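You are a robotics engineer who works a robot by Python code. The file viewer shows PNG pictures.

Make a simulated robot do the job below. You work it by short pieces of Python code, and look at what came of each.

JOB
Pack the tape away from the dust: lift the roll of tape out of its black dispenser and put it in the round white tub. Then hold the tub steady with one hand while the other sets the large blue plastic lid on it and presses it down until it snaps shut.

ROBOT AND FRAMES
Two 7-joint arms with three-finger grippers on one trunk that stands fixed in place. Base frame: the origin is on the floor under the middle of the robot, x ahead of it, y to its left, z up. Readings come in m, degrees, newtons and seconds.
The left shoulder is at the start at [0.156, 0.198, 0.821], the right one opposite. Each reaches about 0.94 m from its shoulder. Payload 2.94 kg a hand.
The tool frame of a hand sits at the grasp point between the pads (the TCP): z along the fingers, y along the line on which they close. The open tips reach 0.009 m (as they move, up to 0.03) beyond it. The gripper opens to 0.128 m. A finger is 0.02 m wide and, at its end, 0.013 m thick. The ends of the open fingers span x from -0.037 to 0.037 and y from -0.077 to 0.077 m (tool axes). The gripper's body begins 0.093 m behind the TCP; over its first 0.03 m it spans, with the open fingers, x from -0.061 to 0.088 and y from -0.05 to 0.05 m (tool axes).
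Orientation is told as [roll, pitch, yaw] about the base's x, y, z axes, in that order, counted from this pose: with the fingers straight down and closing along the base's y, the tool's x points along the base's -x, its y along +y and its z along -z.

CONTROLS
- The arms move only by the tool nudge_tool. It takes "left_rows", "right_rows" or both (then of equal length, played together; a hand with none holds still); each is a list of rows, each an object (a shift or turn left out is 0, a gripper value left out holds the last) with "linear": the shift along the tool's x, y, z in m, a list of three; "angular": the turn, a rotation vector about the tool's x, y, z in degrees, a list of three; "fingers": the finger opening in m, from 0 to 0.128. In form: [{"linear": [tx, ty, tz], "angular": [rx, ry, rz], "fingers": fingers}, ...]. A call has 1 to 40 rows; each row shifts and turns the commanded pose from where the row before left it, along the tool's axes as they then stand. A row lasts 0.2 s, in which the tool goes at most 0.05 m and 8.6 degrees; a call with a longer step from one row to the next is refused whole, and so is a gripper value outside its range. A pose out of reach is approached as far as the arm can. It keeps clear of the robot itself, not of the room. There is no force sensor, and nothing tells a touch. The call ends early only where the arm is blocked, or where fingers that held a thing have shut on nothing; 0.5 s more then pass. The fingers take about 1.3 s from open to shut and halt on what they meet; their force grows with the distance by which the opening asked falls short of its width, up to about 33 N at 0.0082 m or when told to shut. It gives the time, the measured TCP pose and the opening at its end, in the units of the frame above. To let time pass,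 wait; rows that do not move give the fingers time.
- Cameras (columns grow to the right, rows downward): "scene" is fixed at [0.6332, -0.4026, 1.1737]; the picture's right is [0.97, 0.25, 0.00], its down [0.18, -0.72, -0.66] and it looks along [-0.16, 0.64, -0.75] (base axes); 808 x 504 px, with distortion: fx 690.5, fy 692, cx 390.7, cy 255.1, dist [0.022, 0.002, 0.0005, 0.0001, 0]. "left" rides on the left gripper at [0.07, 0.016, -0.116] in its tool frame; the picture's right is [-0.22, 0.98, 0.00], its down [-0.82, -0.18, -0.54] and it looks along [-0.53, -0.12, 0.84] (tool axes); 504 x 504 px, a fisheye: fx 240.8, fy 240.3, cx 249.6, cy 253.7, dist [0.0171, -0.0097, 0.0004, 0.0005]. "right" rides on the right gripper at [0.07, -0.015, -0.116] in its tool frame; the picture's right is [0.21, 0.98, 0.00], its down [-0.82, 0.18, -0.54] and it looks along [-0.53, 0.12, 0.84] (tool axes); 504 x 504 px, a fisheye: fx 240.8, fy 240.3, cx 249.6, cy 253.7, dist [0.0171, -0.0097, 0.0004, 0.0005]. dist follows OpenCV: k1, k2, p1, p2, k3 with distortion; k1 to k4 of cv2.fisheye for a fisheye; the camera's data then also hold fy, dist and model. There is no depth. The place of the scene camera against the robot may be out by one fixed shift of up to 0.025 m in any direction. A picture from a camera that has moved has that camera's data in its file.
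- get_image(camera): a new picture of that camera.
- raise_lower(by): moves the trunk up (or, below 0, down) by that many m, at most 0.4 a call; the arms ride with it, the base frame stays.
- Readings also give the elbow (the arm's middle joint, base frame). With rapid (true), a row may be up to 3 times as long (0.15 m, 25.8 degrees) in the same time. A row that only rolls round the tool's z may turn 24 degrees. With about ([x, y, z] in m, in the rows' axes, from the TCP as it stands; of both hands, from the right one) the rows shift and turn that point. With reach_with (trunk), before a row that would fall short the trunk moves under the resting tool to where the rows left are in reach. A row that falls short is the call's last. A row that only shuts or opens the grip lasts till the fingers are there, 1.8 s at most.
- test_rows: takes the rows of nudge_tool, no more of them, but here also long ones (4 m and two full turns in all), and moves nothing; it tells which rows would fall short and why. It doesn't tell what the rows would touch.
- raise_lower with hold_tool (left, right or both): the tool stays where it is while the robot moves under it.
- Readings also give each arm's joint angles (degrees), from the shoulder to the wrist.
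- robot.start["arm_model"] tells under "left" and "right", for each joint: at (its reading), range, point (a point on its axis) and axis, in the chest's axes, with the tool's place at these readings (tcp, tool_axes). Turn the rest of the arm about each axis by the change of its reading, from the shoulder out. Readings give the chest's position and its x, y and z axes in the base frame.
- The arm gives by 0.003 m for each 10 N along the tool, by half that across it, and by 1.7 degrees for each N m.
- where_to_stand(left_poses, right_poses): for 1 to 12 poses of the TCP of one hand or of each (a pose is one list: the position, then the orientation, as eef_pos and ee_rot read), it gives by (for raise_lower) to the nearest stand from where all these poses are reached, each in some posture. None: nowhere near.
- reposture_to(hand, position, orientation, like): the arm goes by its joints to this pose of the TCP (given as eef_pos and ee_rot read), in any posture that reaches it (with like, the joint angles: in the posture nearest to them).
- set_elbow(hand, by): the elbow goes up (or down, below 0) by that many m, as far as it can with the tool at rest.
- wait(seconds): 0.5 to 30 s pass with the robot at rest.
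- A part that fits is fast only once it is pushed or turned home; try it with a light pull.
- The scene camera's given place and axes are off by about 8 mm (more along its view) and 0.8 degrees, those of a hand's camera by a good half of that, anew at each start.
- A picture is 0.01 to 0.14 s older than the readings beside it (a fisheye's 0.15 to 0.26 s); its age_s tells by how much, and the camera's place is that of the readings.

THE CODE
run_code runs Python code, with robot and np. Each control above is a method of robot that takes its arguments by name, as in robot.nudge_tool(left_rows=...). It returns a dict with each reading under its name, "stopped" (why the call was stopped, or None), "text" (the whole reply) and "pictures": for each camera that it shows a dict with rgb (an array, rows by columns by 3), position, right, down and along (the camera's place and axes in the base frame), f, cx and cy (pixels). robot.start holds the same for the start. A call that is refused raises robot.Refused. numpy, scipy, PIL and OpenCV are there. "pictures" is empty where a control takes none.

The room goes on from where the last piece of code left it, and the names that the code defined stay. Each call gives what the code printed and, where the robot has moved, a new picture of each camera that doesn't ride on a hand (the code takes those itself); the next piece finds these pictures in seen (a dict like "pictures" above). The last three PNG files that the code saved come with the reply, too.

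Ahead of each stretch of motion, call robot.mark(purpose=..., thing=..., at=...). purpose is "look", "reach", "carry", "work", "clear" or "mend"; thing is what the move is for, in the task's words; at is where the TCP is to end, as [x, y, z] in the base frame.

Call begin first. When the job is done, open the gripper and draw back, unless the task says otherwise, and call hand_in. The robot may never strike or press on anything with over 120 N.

Request:
begin()

```text
The code runs in /workdir/runs/start0.
clock: 0.0
left_eef_pos: [0.3867, 0.4096, 0.5365]
left_ee_rot: [0.0, 0.0, -0.1]
left_opening: 0.1281
left_joint angles: [-23.7, 76.7, 59.1, 136.9, 83.5, -82.1, 31.2]
left_elbow: [0.0827, 0.558, 0.824]
right_eef_pos: [0.6741, 0.1354, 0.4854]
right_ee_rot: [0.0, 0.0, 0.0]
right_opening: 0.1279
right_joint angles: [118.8, 28.7, -67.4, 77.1, -107.9, 92.5, -107.3]
right_elbow: [0.5459, -0.1756, 0.7196]
trunk travel left (down, up): [-0.036, 0.511]
chest position: [0.1485, -0.0008, 0.8269]
chest axes: [[0.6755, -0.0001, -0.7373], [0.0002, 1.0, 0.0], [0.7373, -0.0002, 0.6755]]
at 0 s; pictures: scene
```

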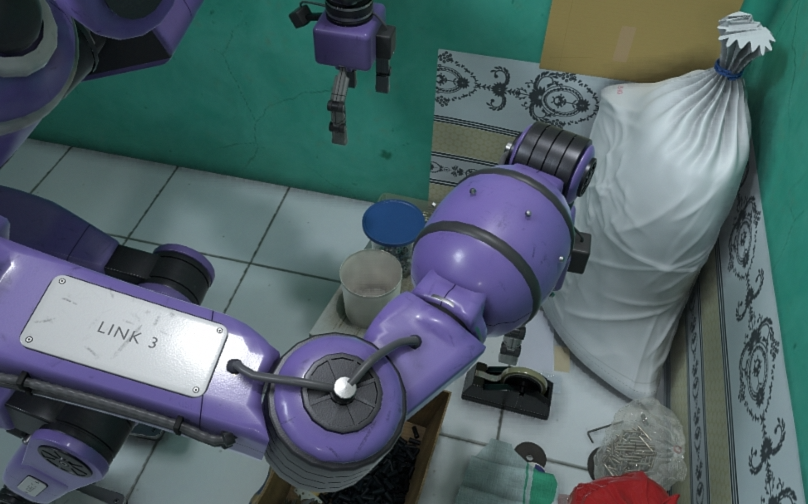

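```python
import numpy as np, cv2
from PIL import Image
print({k:v for k,v in robot.start.items() if k not in('pictures',)})
P={}
for c in ['scene','left','right']:
    r=robot.get_image(camera=c)
    P[c]=r['pictures'][c]
    print(c,{k:v for k,v in P[c].items() if k!='rgb'})
    im=Image.fromarray(P[c]['rgb']); im=im.resize((im.width*2,im.height*2),Image.LANCZOS); im.save(f'{c}0.png')
```

```text
{'stopped': None, 'text': 'clock: 0.0\nleft_eef_pos: [0.3867, 0.4096, 0.5365]\nleft_ee_rot: [0.0, 0.0, -0.1]\nleft_opening: 0.1281\nleft_joint angles: [-23.7, 76.7, 59.1, 136.9, 83.5, -82.1, 31.2]\nleft_elbow: [0.0827, 0.558, 0.824]\nright_eef_pos: [0.6741, 0.1354, 0.4854]\nright_ee_rot: [0.0, 0.0, 0.0]\nright_opening: 0.1279\nright_joint angles: [118.8, 28.7, -67.4, 77.1, -107.9, 92.5, -107.3]\nright_elbow: [0.5459, -0.1756, 0.7196]\ntrunk travel left (down, up): [-0.036, 0.511]\nchest position: [0.1485, -0.0008, 0.8269]\nchest axes: [[0.6755, -0.0001, -0.7373], [0.0002, 1.0, 0.0], [0.7373, -0.0002, 0.6755]]', 'clock': 0.0, 'left_eef_pos': [0.3867, 0.4096, 0.5365], 'left_ee_rot': [0.0, 0.0, -0.1], 'left_opening': 0.1281, 'left_joint angles': [-23.7, 76.7, 59.1, 136.9, 83.5, -82.1, 31.2], 'left_elbow': [0.0827, 0.558, 0.824], 'right_eef_pos': [0.6741, 0.1354, 0.4854], 'right_ee_rot': [0.0, 0.0, 0.0], 'right_opening': 0.1279, 'right_joint angles': [118.8, 28.7, -67.4, 77.1, -107.9, 92.5, -107.3], 'right_elbow': [0.5459, -0.1756, 0.7196], 'trunk travel left (down, up)': [-0.036, 0.511], 'chest position': [0.1485, -0.0008, 0.8269], 'chest axes': [[0.6755, -0.0001, -0.7373], [0.0002, 1.0, 0.0], [0.7373, -0.0002, 0.6755]], 'arm_model': {'left': {'at': [-23.73, 76.75, 59.09, 136.95, 83.5, -82.11, 31.18], 'range': [[-66.0, 170.0], [-23.0, 147.0], [-147.0, 147.0], [2.0, 144.0], [-164.0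, 164.0], [-115.0, 115.0], [-172.0, 172.0]], 'point': [[0.02, 0.1256, 0.0], [0.0113, 0.198, 0.0017], [-0.0109, 0.303, -0.0188], [-0.0389, 0.5564, -0.0487], [0.0467, 0.528, 0.0177], [0.2005, 0.4107, 0.1392], [0.2411, 0.4106, 0.1021]], 'axis': [[0.0, -0.9553, -0.2955], [0.9154, 0.1189, -0.3845], [0.2039, -0.9607, 0.1883], [0.6071, -0.0268, -0.7942], [-0.6733, 0.5134, -0.532], [-0.3506, -0.8552, -0.3816], [-0.7372, 0.0008, 0.6756]], 'slides': [False, False, False, False, False, False, False], 'tcp': [0.376, 0.4105, -0.0216], 'tool_axes': [[-0.6756, 0.0006, -0.7372], [0.001, 1.0, -0.0001], [0.7372, -0.0008, -0.6756]]}, 'right': {'at': [118.8, 28.66, -67.4, 77.07, -107.88, 92.54, -107.31], 'range': [[-66.0, 170.0], [-23.0, 147.0], [-147.0, 147.0], [2.0, 144.0], [-164.0, 164.0], [-115.0, 115.0], [-172.0, 172.0]], 'point': [[0.02, -0.1256, 0.0], [0.0389, -0.1891, 0.0305], [0.1327, -0.1946, 0.0862], [0.3507, -0.1765, 0.2204], [0.3952, -0.0825, 0.2618], [0.4337, 0.1354, 0.3188], [0.4743, 0.1354, 0.2816]], 'axis': [[0.0, -0.9553, 0.2955], [0.4817, -0.259, -0.8372], [0.8588, -0.0505, 0.5098], [-0.5117, -0.1317, 0.849], [0.1685, 0.9536, 0.2494], [-0.6447, 0.298, -0.7039], [0.7374, -0.0001, -0.6754]], 'slides': [False, False, False, False, False, False, False], 'tcp': [0.6092, 0.1354, 0.158], 'tool_axes': [[-0.6754, 0.0005, -0.7374], [0.0004, 1.0, 0.0003], [0.7374, -0.0001, -0.6754]]}}}
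scene {'position': array([ 0.6332, -0.4026,  1.1737]), 'right': array([0.9694, 0.2455, 0.    ]), 'down': array([ 0.1835, -0.7246, -0.6643]), 'along': array([-0.1631,  0.644 , -0.7474]), 'f': 690.5, 'cx': 390.7, 'cy': 255.1, 'fy': 692.0, 'dist': array([0.022 , 0.002 , 0.0005, 0.0001, 0.    ]), 'model': 'radial', 'age_s': 0.139}
left {'position': array([0.3154, 0.4262, 0.6526]), 'right': array([ 2.148e-01,  9.766e-01, -1.000e-04]), 'down': array([ 0.8218, -0.1808,  0.5403]), 'along': array([ 0.5277, -0.1161, -0.8414]), 'f': 240.8, 'cx': 249.6, 'cy': 253.7, 'fy': 240.3, 'dist': array([ 0.0171, -0.0097,  0.0004,  0.0005]), 'model': 'fisheye', 'age_s': 0.233}
right {'position': array([0.6051, 0.1209, 0.6014]), 'right': array([-2.134e-01,  9.769e-01, -2.000e-04]), 'down': array([0.8222, 0.1796, 0.5401]), 'along': array([ 0.5277,  0.1151, -0.8416]), 'f': 240.8, 'cx': 249.6, 'cy': 253.7, 'fy': 240.3, 'dist': array([ 0.0171, -0.0097,  0.0004,  0.0005]), 'model': 'fisheye', 'age_s': 0.214}
at 0 s; pictures: scene0.png, left0.png, right0.png
```

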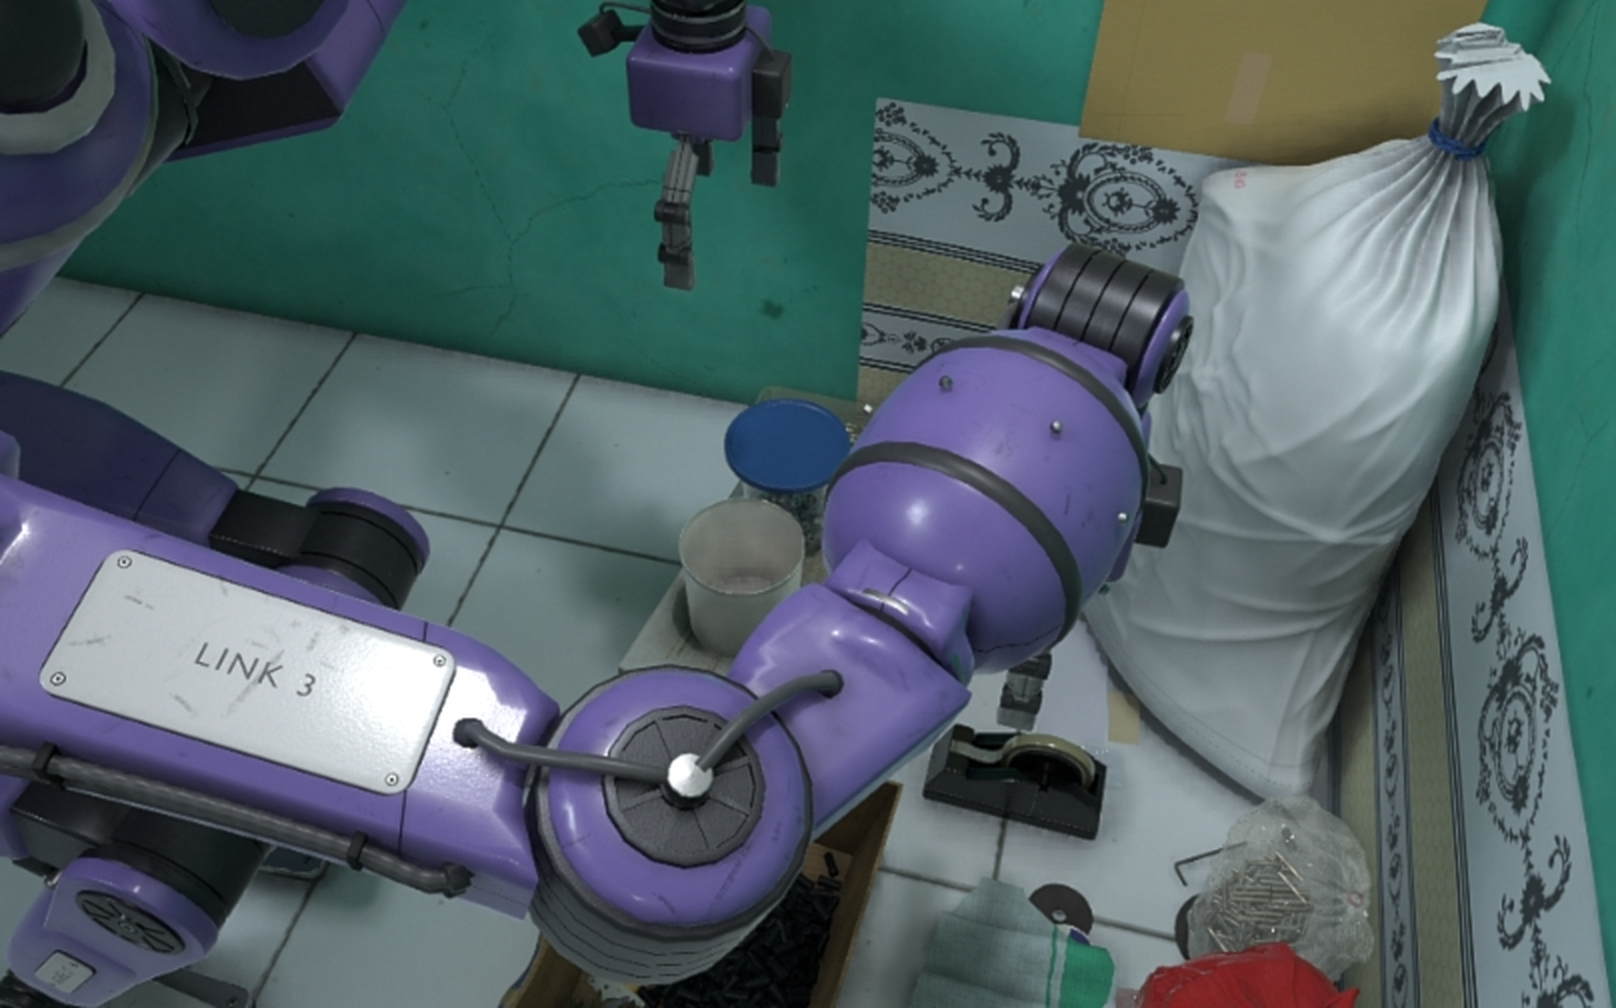

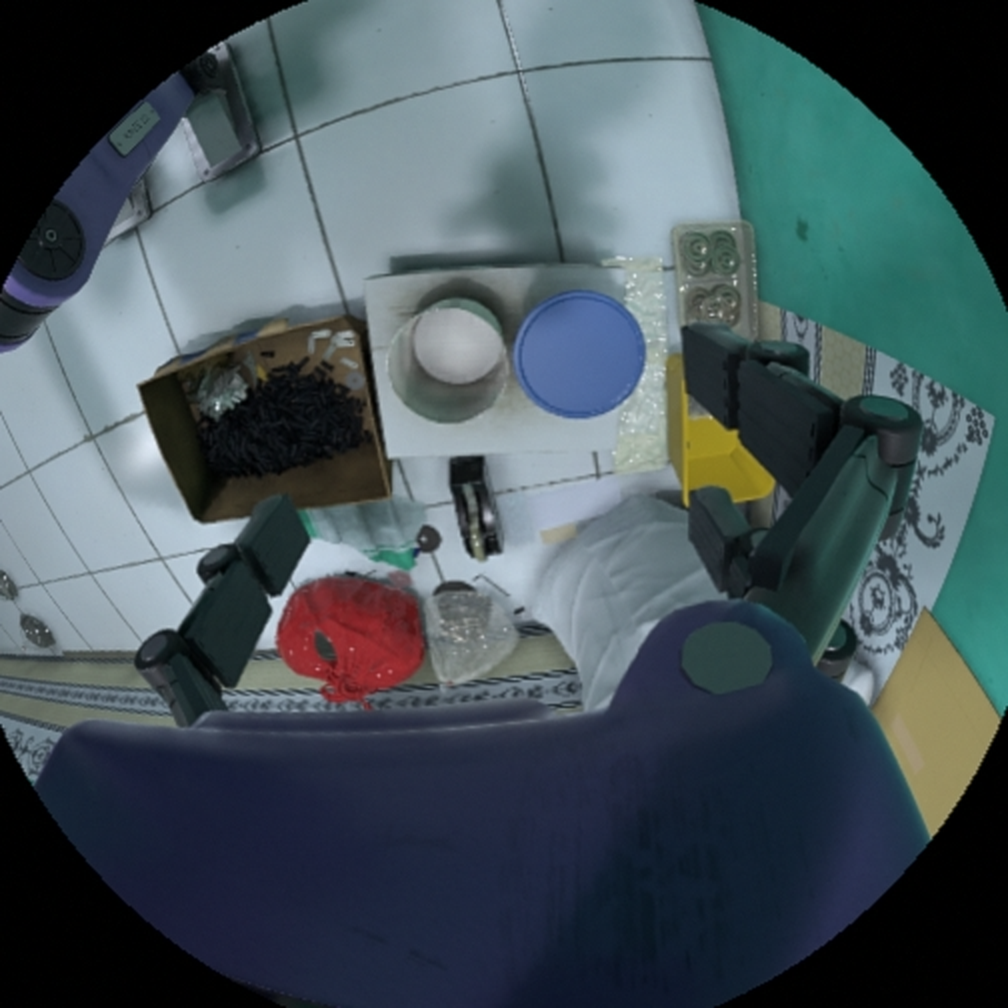

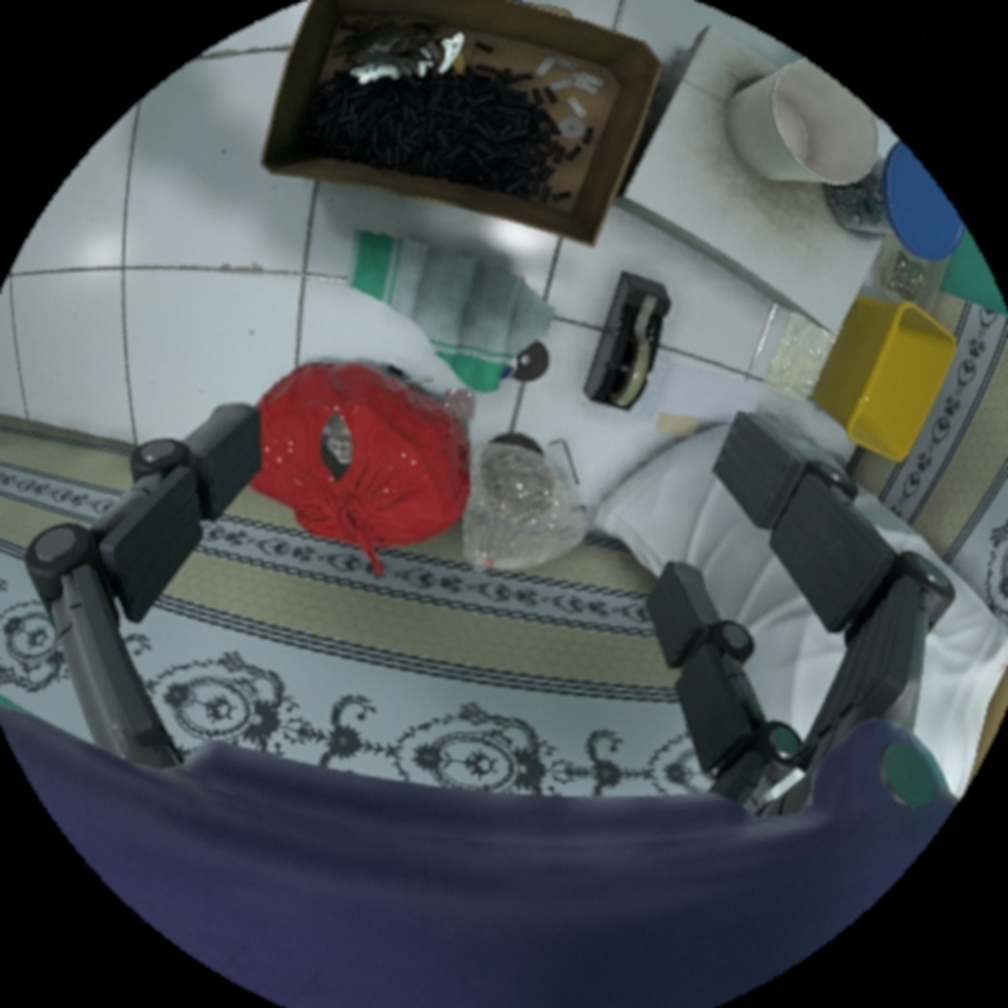

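```python
from scipy.spatial.transform import Rotation as Rot
from scipy.optimize import least_squares
def Kof(p): return np.array([[p['f'],0,p['cx']],[0,p['fy'],p['cy']],[0,0,1.]])
def Rc(p): return np.array([p['right'],p['down'],p['along']]).T
def rays(p,uv):
    uv=np.array(uv,float).reshape(-1,1,2)
    if p['model']=='fisheye':
        xd=(uv[:,0,0]-p['cx'])/p['f']; yd=(uv[:,0,1]-p['cy'])/p['fy']
        td=np.hypot(xd,yd); t=td.copy(); k=p['dist']
        for _ in range(20): t=td/(1+k[0]*t**2+k[1]*t**4+k[2]*t**6+k[3]*t**8)
        s=np.sin(t)/np.maximum(td,1e-9)
        d=np.c_[xd*s,yd*s,np.cos(t)]
    else:
        n=cv2.undistortPoints(uv,Kof(p),np.array(p['dist'])).reshape(-1,2)
        d=np.c_[n,np.ones(len(n))]; d/=np.linalg.norm(d,axis=1)[:,None]
    return d@Rc(p).T
def proj(p,X):
    X=np.array(X,float).reshape(-1,3); c=(X-p['position'])@Rc(p)
    if p['model']=='fisheye':
        r=np.hypot(c[:,0],c[:,1]); t=np.arctan2(r,c[:,2]); k=p['dist']
        td=t*(1+k[0]*t**2+k[1]*t**4+k[2]*t**6+k[3]*t**8)
        s=td/np.maximum(r,1e-9)
        return np.c_[p['cx']+p['f']*c[:,0]*s,p['cy']+p['fy']*c[:,1]*s]
    return cv2.projectPoints(c,np.zeros(3),np.zeros(3),Kof(p),np.array(p['dist']))[0].reshape(-1,2)
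def onz(p,uv,z):
    d=rays(p,uv); return p['position']+d*((z-p['position'][2])/d[:,2])[:,None]
def tri(*obs):
    A=np.zeros((3,3));b=np.zeros(3)
    for p,uv in obs:
        d=rays(p,uv)[0]; M=np.eye(3)-np.outer(d,d); A+=M; b+=M@p['position']
    X=np.linalg.solve(A,b)
    return X,[np.round(proj(p,X)[0]-uv,1) for p,uv in obs]
def crop(p,x0,y0,x1,y1,s,name,pts=None,gam=1.0,step=10):
    rgb=p['rgb']
    im=rgb[y0:y1,x0:x1]
    im=cv2.resize(im,None,fx=s,fy=s,interpolation=cv2.INTER_CUBIC)
    if gam!=1: im=(255*(im/255.)**gam).astype(np.uint8)
    im=np.ascontiguousarray(im)
    for x in range((x0//step+1)*step,x1,step):
        X=int((x-x0+.5)*s); cv2.line(im,(X,0),(X,8),(255,255,0),1)
        if x%(2*step)==0: cv2.putText(im,str(x),(X-14,22),0,0.45,(255,255,0),1)
    for y in range((y0//step+1)*step,y1,step):
        Y=int((y-y0+.5)*s); cv2.line(im,(0,Y),(8,Y),(255,255,0),1)
        if y%(2*step)==0: cv2.putText(im,str(y),(10,Y+5),0,0.45,(255,255,0),1)
    if pts is not None:
        cols=[(255,0,0),(0,255,0),(255,0,255),(0,255,255),(255,128,0),(255,255,255)]
        for i,Q in enumerate(pts):
            for u,v in proj(p,Q): cv2.circle(im,(int(round((u-x0+.5)*s)),int(round((v-y0+.5)*s))),1,cols[i%6],-1)
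    Image.fromarray(im).save(name)
crop(P['scene'],300,180,460,350,6,'a.png')
crop(P['left'],170,110,350,300,6,'b.png')
crop(P['right'],280,0,504,220,5,'c.png')
```

```text
at 0 s; pictures: a.png, b.png, c.png
```

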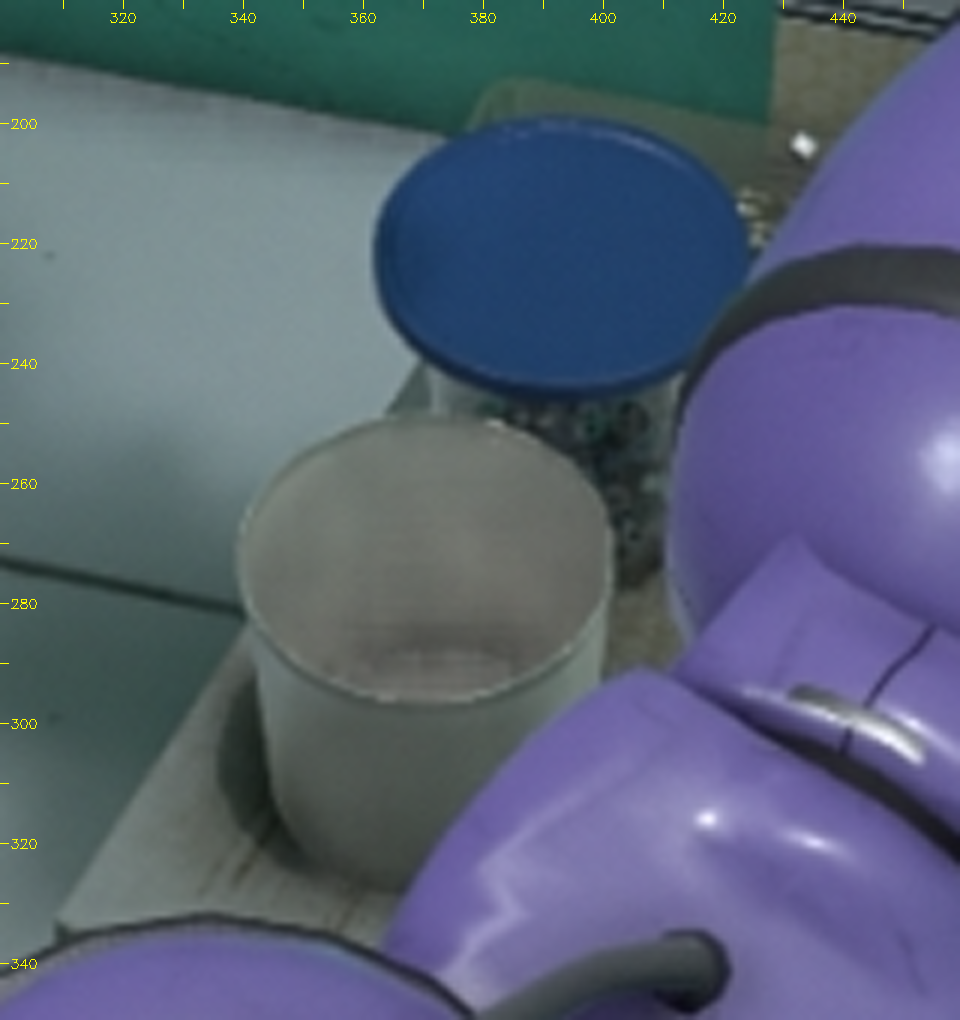

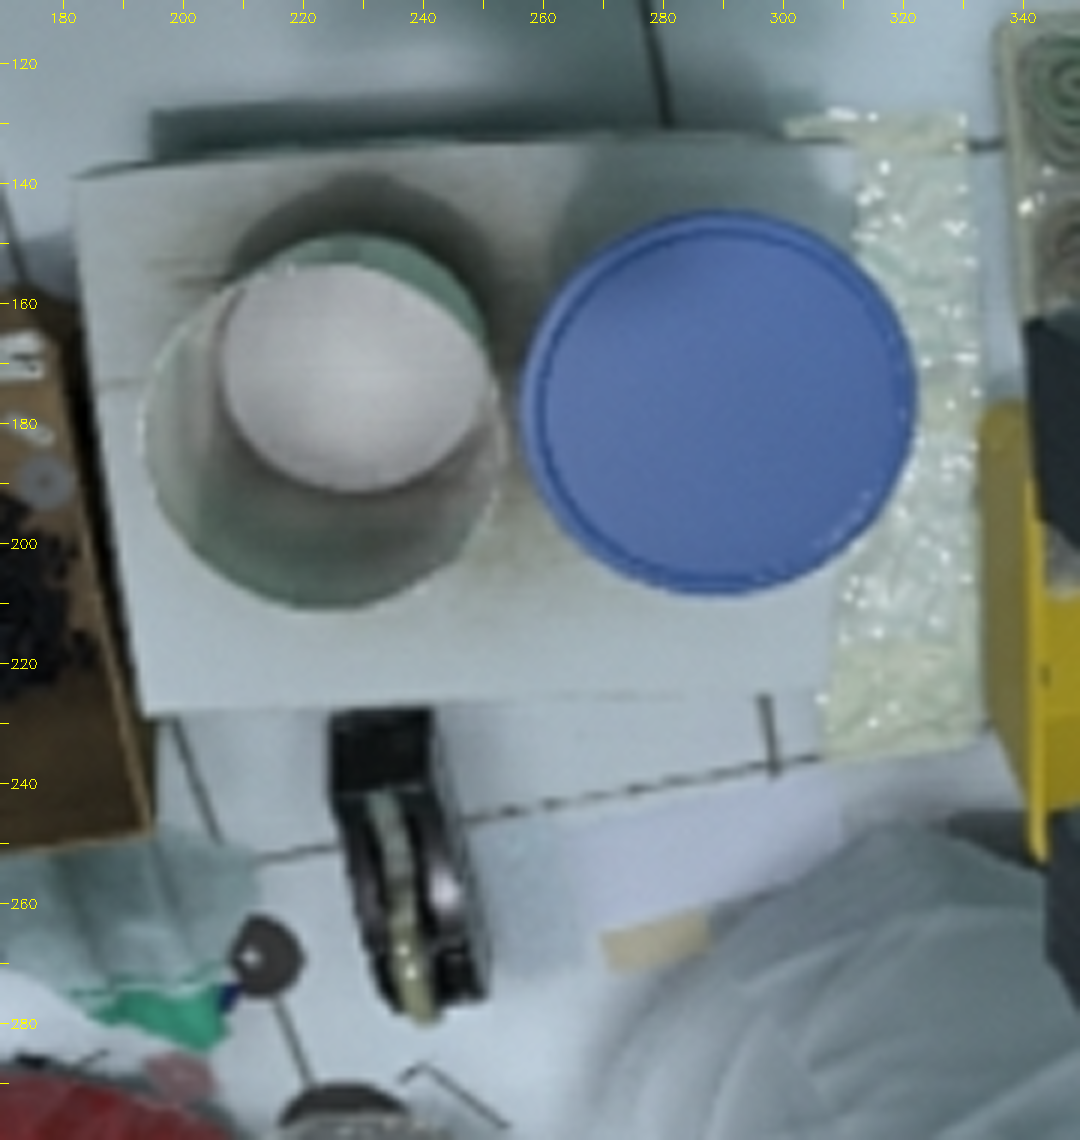

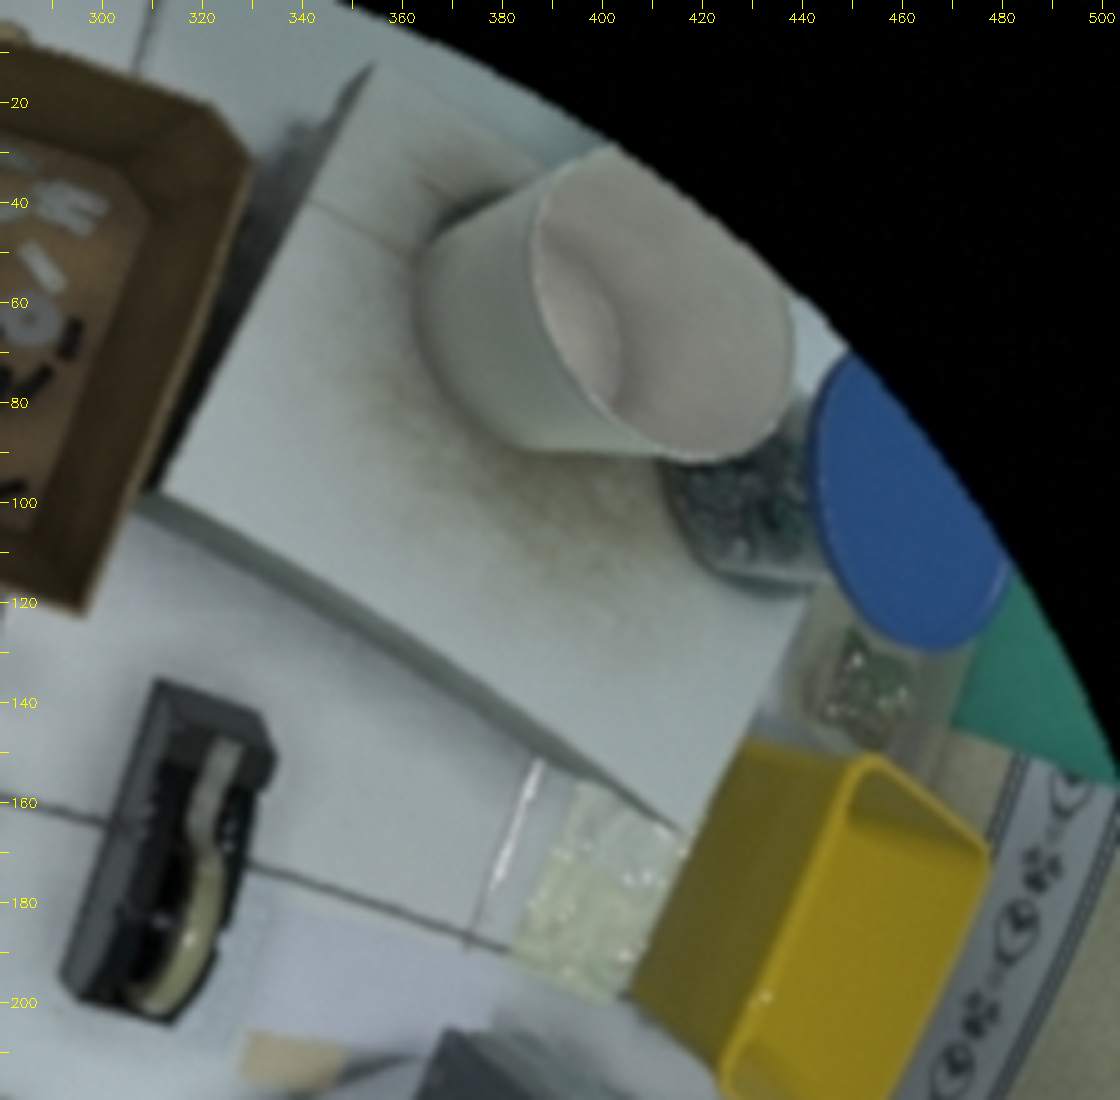

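```python
S,L,R=P['scene'],P['left'],P['right']
crop(S,450,350,570,430,10,'a.png',gam=0.6)
crop(R,280,125,350,215,12,'b.png',gam=0.6)
crop(L,205,215,270,295,12,'c.png',gam=0.6)
print('lid',tri((S,(393.5,221)),(L,(289.3,176.7))))
print('tub rim',tri((S,(370.5,272)),(L,(223,182))))
print('stool c1',tri((S,(309,333)),(L,(182,139)),(R,(355,12))))
print('stool c2',tri((L,(193.5,228)),(R,(311,97))))
print('stool c3',tri((L,(307,224)),(R,(417,167))))
print('disc',tri((S,(530,457)),(L,(211,269)),(R,(264,181))))
print('tile',tri((S,(497,441)),(L,(205,252)),(R,(270,156))))
print('tape tan',tri((S,(569.5,372)),(L,(271,271.5)),(R,(328,215))))
```

```text
lid (array([0.42204424, 0.46665412, 0.26442077]), [array([ 1.9, -1. ]), array([-1.6, -1.7])])
tub rim (array([0.41088506, 0.35401636, 0.24488788]), [array([ 3.3, -1. ]), array([-2.3, -2.6])])
stool c1 (array([0.3185959, 0.2708931, 0.1304373]), [array([5.4, 2.8]), array([-3.2, -2.9]), array([ 3.3, -0. ])])
stool c2 (array([0.54085889, 0.22838271, 0.11980522]), [array([-1.6, -0.9]), array([1.3, 2.1])])
stool c3 (array([0.59121611, 0.51006617, 0.12526479]), [array([-0.1, -0. ]), array([0.1, 0.1])])
disc (array([0.74764373, 0.19447792, 0.01203126]), [array([5.3, 0.7]), array([-1.4, -0. ]), array([ 2.3, -2.6])])
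tile (array([0.6812286 , 0.19834797, 0.01911512]), [array([1.9, 4.2]), array([-0.9,  1.6]), array([ 4.6, -2.1])])
tape tan (array([0.79958361, 0.38838447, 0.01269536]), [array([3.5, 0.6]), array([-1.2, -0.1]), array([ 2. , -1.5])])
at 0 s; pictures: a.png, b.png, c.png
```

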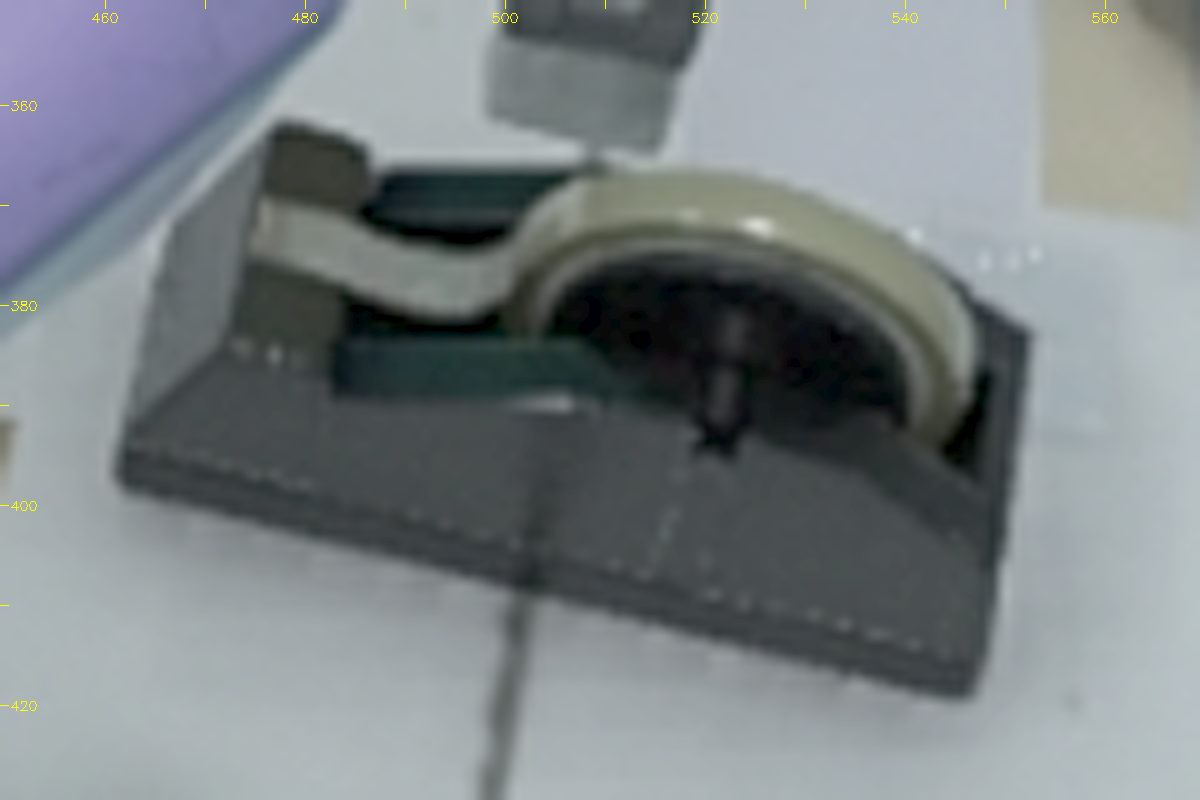

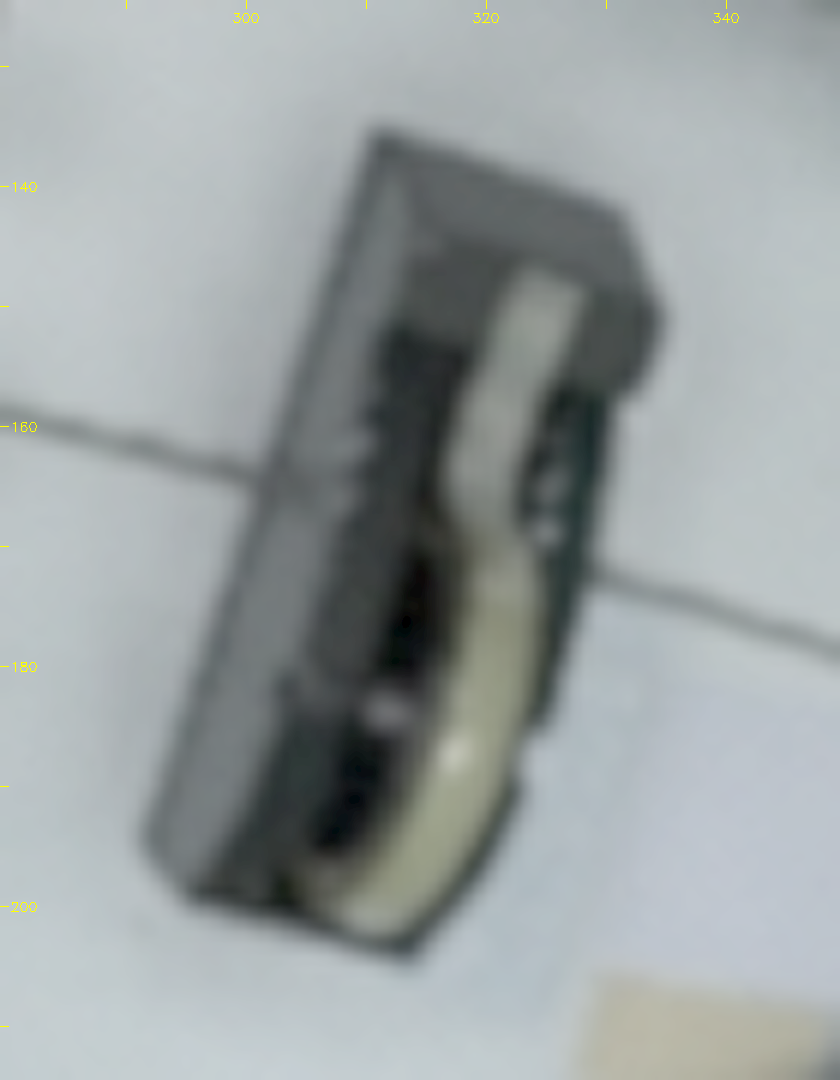

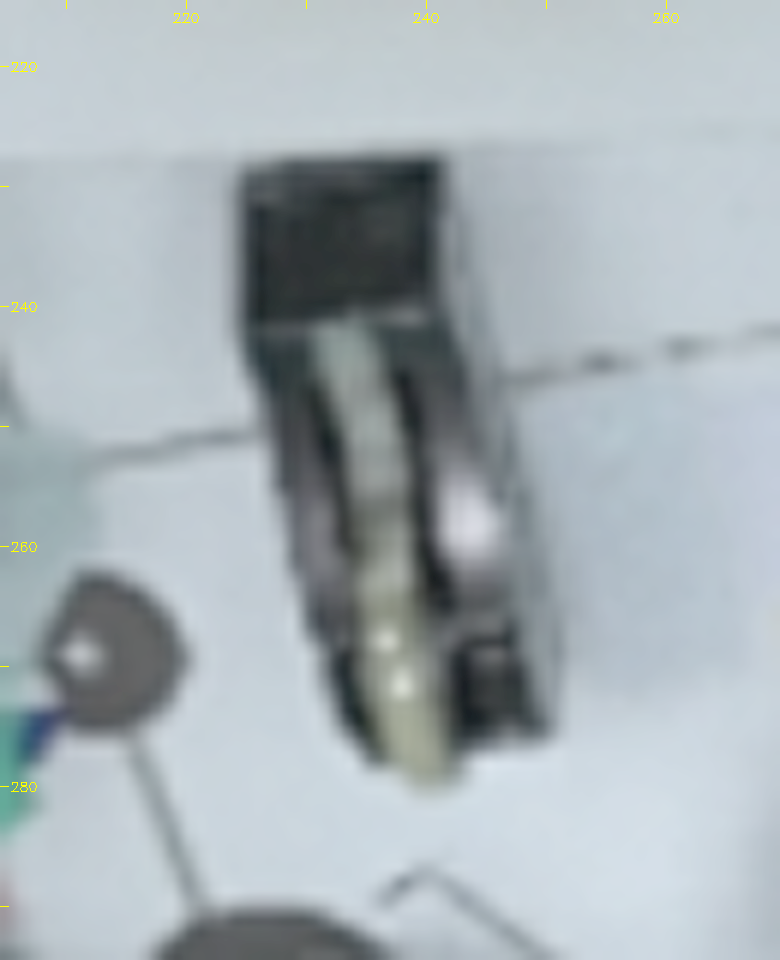

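```python
def rect(p,z,x0,x1,y0,y1,res,name=None,gam=1.0,grid=0.1):
    xs=np.arange(x0,x1,res); ys=np.arange(y1,y0,-res)
    XX,YY=np.meshgrid(xs,ys)
    uv=proj(p,np.c_[XX.ravel(),YY.ravel(),np.full(XX.size,z)]).reshape(len(ys),len(xs),2).astype(np.float32)
    im=cv2.remap(p['rgb'],uv[...,0],uv[...,1],cv2.INTER_CUBIC)
    if gam!=1: im=(255*(im/255.)**gam).astype(np.uint8)
    if name:
        o=np.ascontiguousarray(im.copy())
        for x in np.arange(np.ceil(x0/grid)*grid,x1,grid):
            X=int(round((x-x0)/res)); cv2.line(o,(X,0),(X,10),(255,255,0),1); cv2.putText(o,f'{x:.2f}',(X-16,24),0,0.45,(255,255,0),1)
            for y in np.arange(np.ceil(y0/grid)*grid,y1,grid):
                Y=int(round((y1-y)/res)); cv2.circle(o,(X,Y),1,(255,0,0),-1)
        for y in np.arange(np.ceil(y0/grid)*grid,y1,grid):
            Y=int(round((y1-y)/res)); cv2.putText(o,f'{y:.2f}',(2,Y+4),0,0.45,(255,255,0),1)
        Image.fromarray(o).save(name)
    return im
for c,n in zip([S,L,R],'abc'): rect(c,0,-0.1,1.1,-0.3,0.8,0.001,n+'.png')
```

```text
at 0 s; pictures: a.png, b.png, c.png
```

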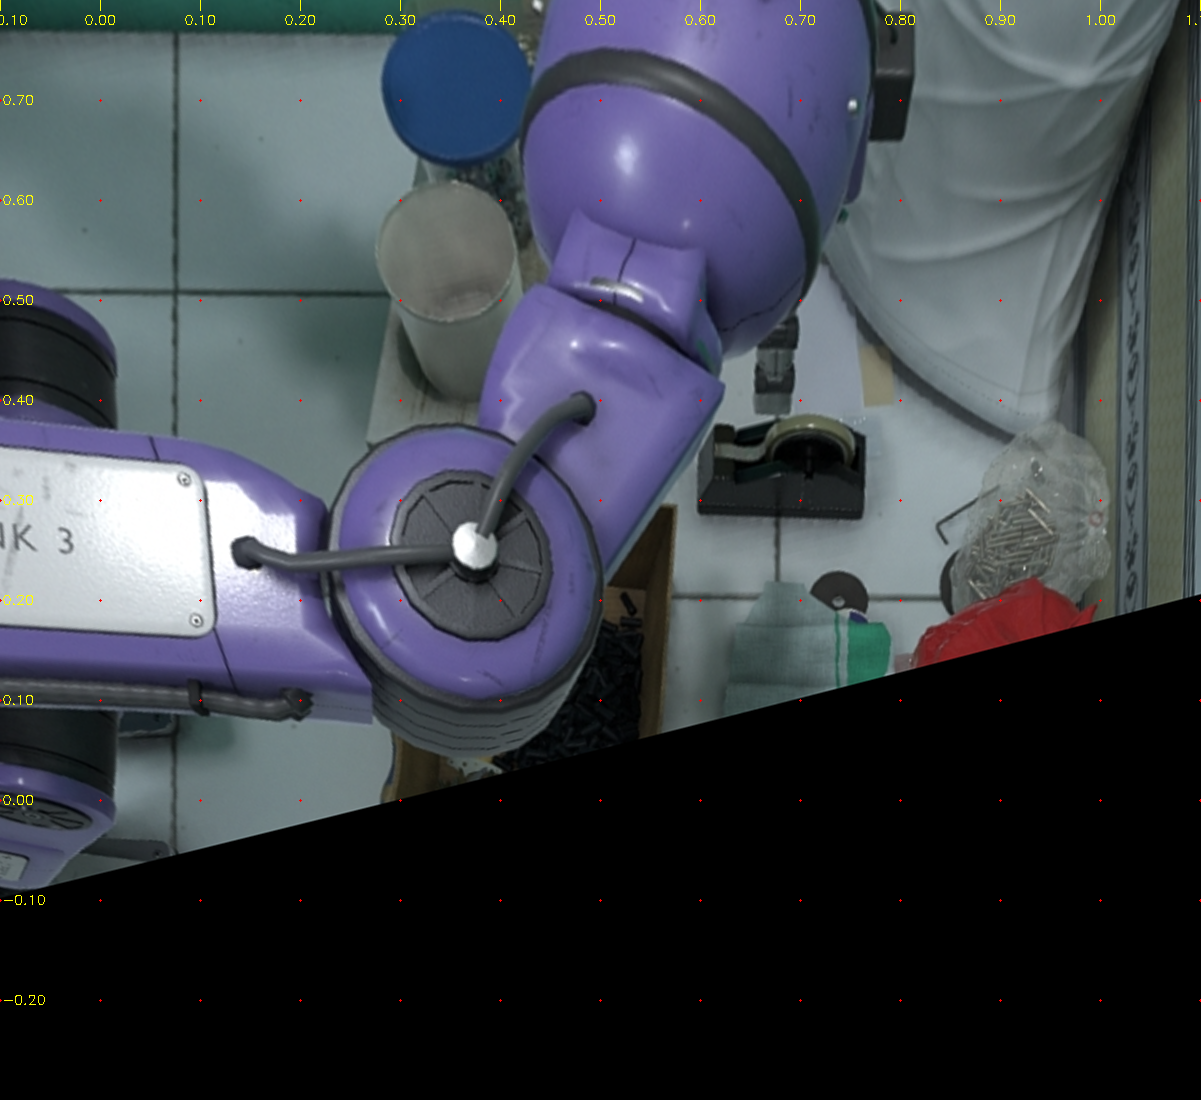

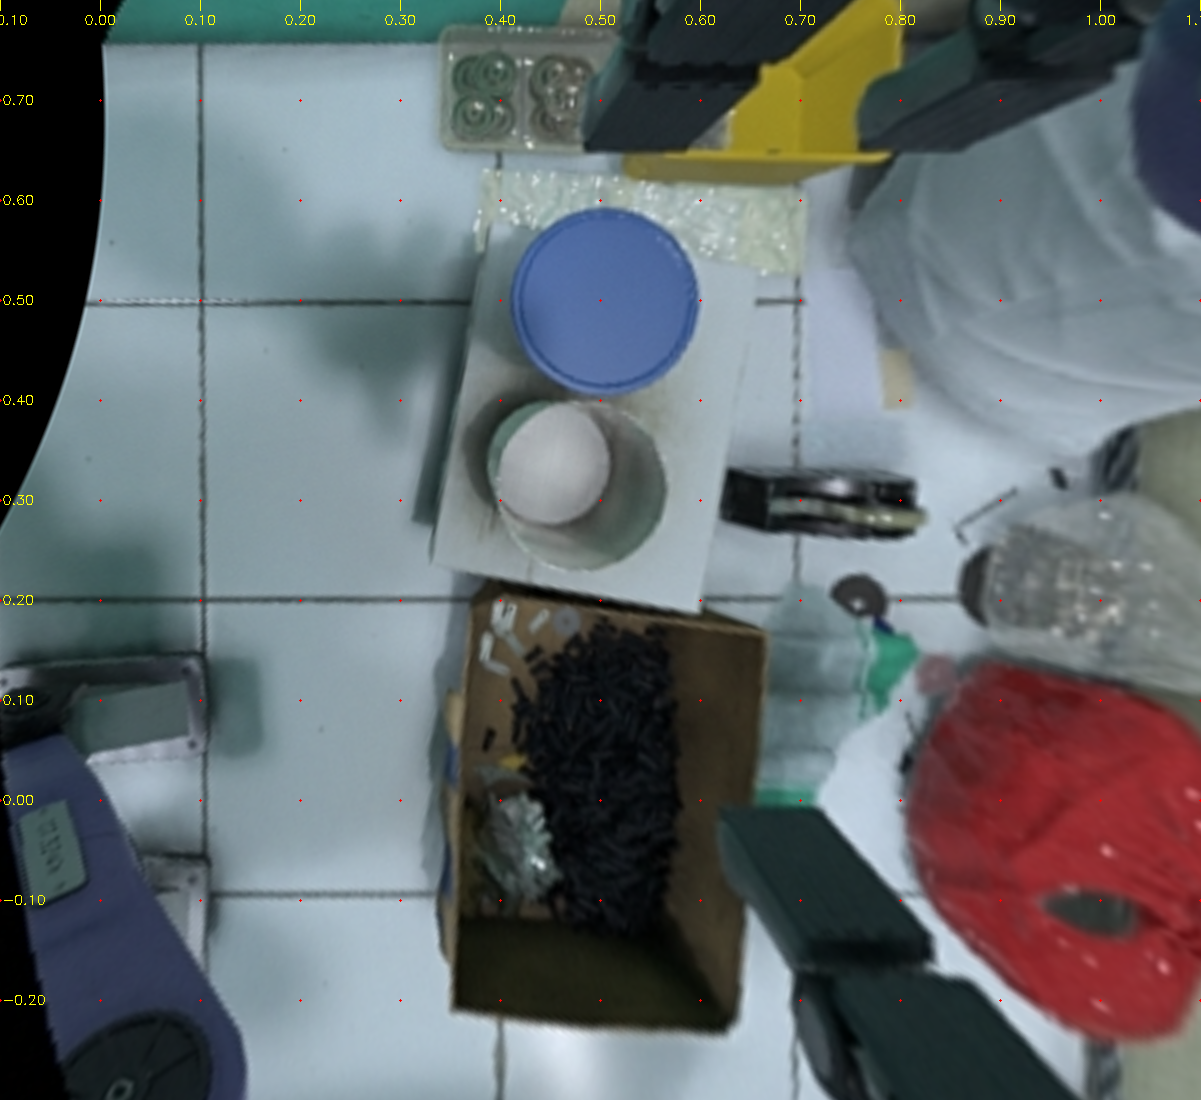

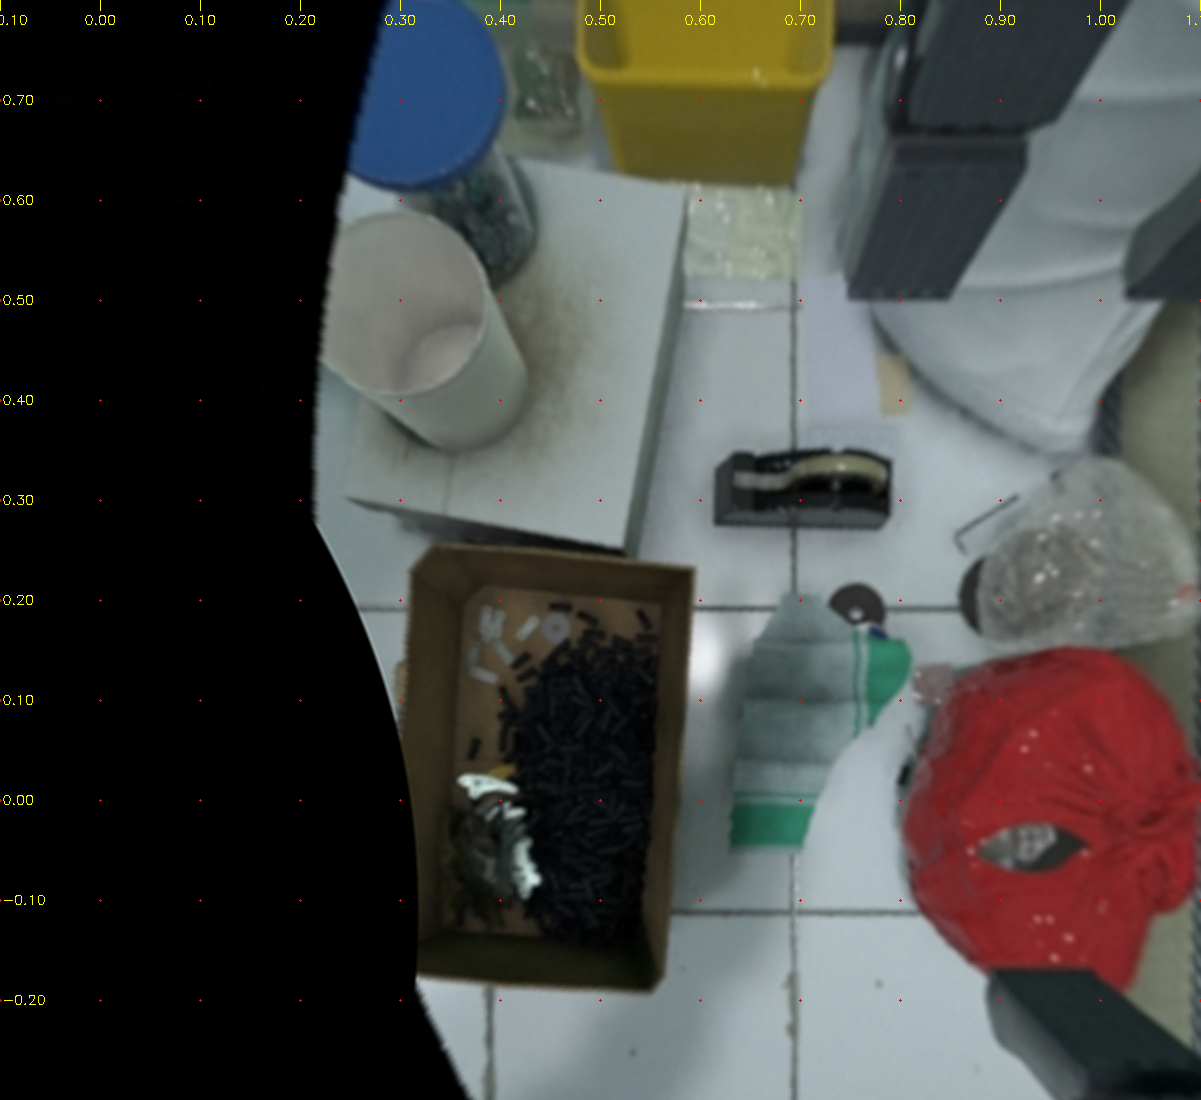

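```python
from scipy.ndimage import map_coordinates, gaussian_filter1d
R0=np.diag([-1.,1,-1])
def Rtool(rpy): return Rot.from_euler('xyz',rpy,degrees=True).as_matrix()@R0
def grout(p,axis,val,a,b,step=0.01,w=0.02):
    # axis 'x': line x=val, running along y from a to b
    g=p['rgb'].astype(float).mean(2); out=[]
    off=np.arange(-w,w+1e-9,0.0005)
    for t in np.arange(a,b,step):
        prof=0
        for dt in np.linspace(-step/2,step/2,5):
            X=np.c_[val+off,np.full(len(off),t+dt),0*off] if axis=='x' else np.c_[np.full(len(off),t+dt),val+off,0*off]
            uv=proj(p,X); prof=prof+map_coordinates(g,[uv[:,1],uv[:,0]],order=1)/5
        prof=gaussian_filter1d(prof,2)
        base=np.linspace(prof[:4].mean(),prof[-4:].mean(),len(off)); d=base-prof
        i=d.argmax()
        if d[i]<10 or i<6 or i>len(off)-7: continue
        ww=np.clip(d-d[i]*.5,0,None); o=(ww*off).sum()/ww.sum()
        X=[val+o,t,0] if axis=='x' else [t,val+o,0]
        out.append(proj(p,X)[0])
    return np.array(out)
G=[] # (camname, pic, axis, index, uv)
def addG(cam,p,axis,idx,val,a,b,**k):
    uv=grout(p,axis,val,a,b,**k)
    if len(uv): G.append((cam,p,axis,idx,uv))
    return len(uv)
print([addG('scene',S,*a) for a in [('x',0,0.075,0.38,0.49),('x',0,0.075,0.53,0.75),('x',0,0.075,-0.03,0.05),('y',2,0.508,-0.02,0.06),('y',2,0.508,0.1,0.27),('x',2,0.677,0.23,0.275),('y',1,0.203,0.59,0.65),('y',1,0.201,0.78,0.83),('x',-1,-0.227,0.56,0.75),('x',-2,-0.53,0.65,0.76)]])
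print([addG('left',L,*a) for a in [('x',0,0.101,0.52,0.74),('x',0,0.102,0.22,0.48),('y',2,0.498,0.0,0.08),('y',2,0.498,0.12,0.36),('y',2,0.499,0.665,0.69),('y',1,0.2,-0.1,0.08),('y',1,0.2,0.12,0.33),('y',1,0.2,0.8,0.85),('y',0,-0.095,0.13,0.32),('x',2,0.697,0.35,0.48),('x',2,0.697,0.225,0.26),('x',1,0.4,-0.36,-0.24),('x',2,0.696,-0.36,-0.24),('x',-1,-0.198,0.22,0.26),('y',-1,-0.39,0.43,0.66)]])
print([addG('right',R,*a) for a in [('x',2,0.694,0.37,0.48),('x',2,0.694,0.215,0.265),('x',2,0.694,-0.38,-0.13),('x',1,0.39,-0.3,-0.2),('y',1,0.192,0.6,0.67),('y',1,0.192,0.8,0.85),('y',1,0.192,0.265,0.3),('y',0,-0.112,0.59,0.67),('y',0,-0.112,0.72,0.8),('y',-1,-0.42,0.5,0.67),('y',-1,-0.42,0.72,0.95)]])
def corr(p,c):
    q=dict(p); Rm=Rc(p); U,_,Vt=np.linalg.svd(Rm); Rm=U@Vt
    q['position']=p['position']+Rm@c[:3]
    Rn=Rm@Rot.from_rotvec(c[3:]).as_matrix(); q['right'],q['down'],q['along']=Rn.T
    return q
cams=['scene','left','right']
PT=[ [('scene',S,(309,333)),('left',L,(182,139)),('right',R,(355,12.5))],
     [('left',L,(193.5,228.3)),('right',R,(311,97))],
     [('scene',S,(553.5,370)),('left',L,(287.7,267)),('right',R,(0,0))][:0],
     [('scene',S,(461,398.5)),('right',R,(310.5,135))],
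     [('scene',S,(547,419.5)),('right',R,(291,195))],
     [('scene',S,(393.5,221.5)),('left',L,(289.3,176.7))],
     [('scene',S,(370.5,272.3)),('left',L,(223,182))],
]
for a,b,c in [((0.765,0.394),(0.785,0.391),(0.782,0.384)),((0.793,0.396),(0.813,0.393),(0.810,0.386)),((0.837,0.276),(0.857,0.275),(0.856,0.266))]:
    PT.append([('scene',S,proj(S,[*a,0])[0]),('left',L,proj(L,[*b,0])[0]),('right',R,proj(R,[*c,0])[0])])
PT=[x for x in PT if x]
def tri0(obs):
    A=np.zeros((3,3));b=np.zeros(3)
    for p,uv in obs:
        d=rays(p,uv)[0]; M=np.eye(3)-np.outer(d,d); A+=M; b+=M@p['position']
    return np.linalg.solve(A,b)
def res(x,extra=None):
    C={c:x[6*i:6*i+6] for i,c in enumerate(cams)}; gx,gy,ga,gp=x[18:22]; r=[]
    for cam,p,ax,idx,uv in G:
        X=onz(corr(p,C[cam]),uv,0); u=np.cos(ga)*X[:,0]+np.sin(ga)*X[:,1]; v=-np.sin(ga)*X[:,0]+np.cos(ga)*X[:,1]
        r.append(((u-gx-idx*gp) if ax=='x' else (v-gy-idx*gp))/0.0012)
    for o in PT:
        ob=[(corr(p,C[c]),uv) for c,p,uv in o]; X=tri0(ob)
        for p,uv in ob: r.append((proj(p,X)[0]-uv)/0.7)
    r+= [C['scene'][:3]/0.015,C['scene'][3:]/np.radians(.7)]
    for c in cams[1:]: r+=[C[c][:3]/0.003,C[c][3:]/np.radians(.35)]
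    r.append([(gp-0.3)/0.001])
    return np.concatenate(r)
x=np.r_[np.zeros(18),0.1,0.2,0,0.3]
sol=least_squares(res,x,loss='soft_l1',x_scale=0.01); x=sol.x
C={c:x[6*i:6*i+6] for i,c in enumerate(cams)}
for c in cams: print(c,np.round(C[c][:3]*1000,1),np.round(np.degrees(C[c][3:]),2))
print(x[18:],np.sqrt(np.mean(sol.fun**2)), np.sqrt(np.diag(np.linalg.inv(sol.jac.T@sol.jac)))[18:])
Sc,Lc,Rr=corr(S,C['scene']),corr(L,C['left']),corr(R,C['right'])
for o in PT: print(tri(*[(corr(p,C[c]),uv) for c,p,uv in o]))
```

```text
[11, 22, 8, 8, 17, 5, 7, 5, 19, 11]
[22, 26, 8, 24, 3, 18, 21, 5, 19, 13, 4, 12, 10, 0, 24]
[11, 6, 25, 10, 8, 5, 3, 9, 9, 18, 23]
scene [ 8.8  9.6 -4.9] [-0.09  0.2  -0.37]
left [ 0.3  1.  -6.3] [ 0.09 -0.47 -0.1 ]
right [-0.2 -1.8  6.9] [-0.06  0.25  0.17]
[ 9.50408825e-02 -1.05518925e-01 -5.82269643e-05  2.99723467e-01] 0.6214669271098796 [0.00386901 0.00318335 0.00447842 0.00095362]
(array([0.32292973, 0.26835663, 0.12126525]), [array([0.3, 0.2]), array([0.2, 0. ]), array([-0. , -0.4])])
(array([0.5414149 , 0.22602731, 0.12314165]), [array([-0.2, -0.1]), array([0.1, 0.2])])
(array([ 6.15728405e-01,  2.76805743e-01, -6.09338149e-04]), [array([0.1, 0. ]), array([ 0. , -0.1])])
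(array([0.77874247, 0.27134539, 0.00391937]), [array([-0.1,  0. ]), array([0., 0.])])
(array([0.43015668, 0.46957613, 0.24319562]), [array([-0.4,  0.2]), array([0.3, 0.4])])
(array([0.41837248, 0.35050525, 0.22913877]), [array([-0.3,  0.1]), array([0.2, 0.2])])
(array([0.78232054, 0.38496511, 0.00119055]), [array([ 0.2, -0. ]), array([-0.1, -0.1]), array([0.1, 0.1])])
(array([0.81011202, 0.38690588, 0.00146924]), [array([ 0.1, -0. ]), array([-0.1, -0.1]), array([0.1, 0.1])])
(array([0.85487638, 0.26793606, 0.00119802]), [array([ 0.4, -0.1]), array([-0.2, -0.1]), array([ 0.1, -0.1])])
at 0 s; pictures: none, as the robot has not moved
```

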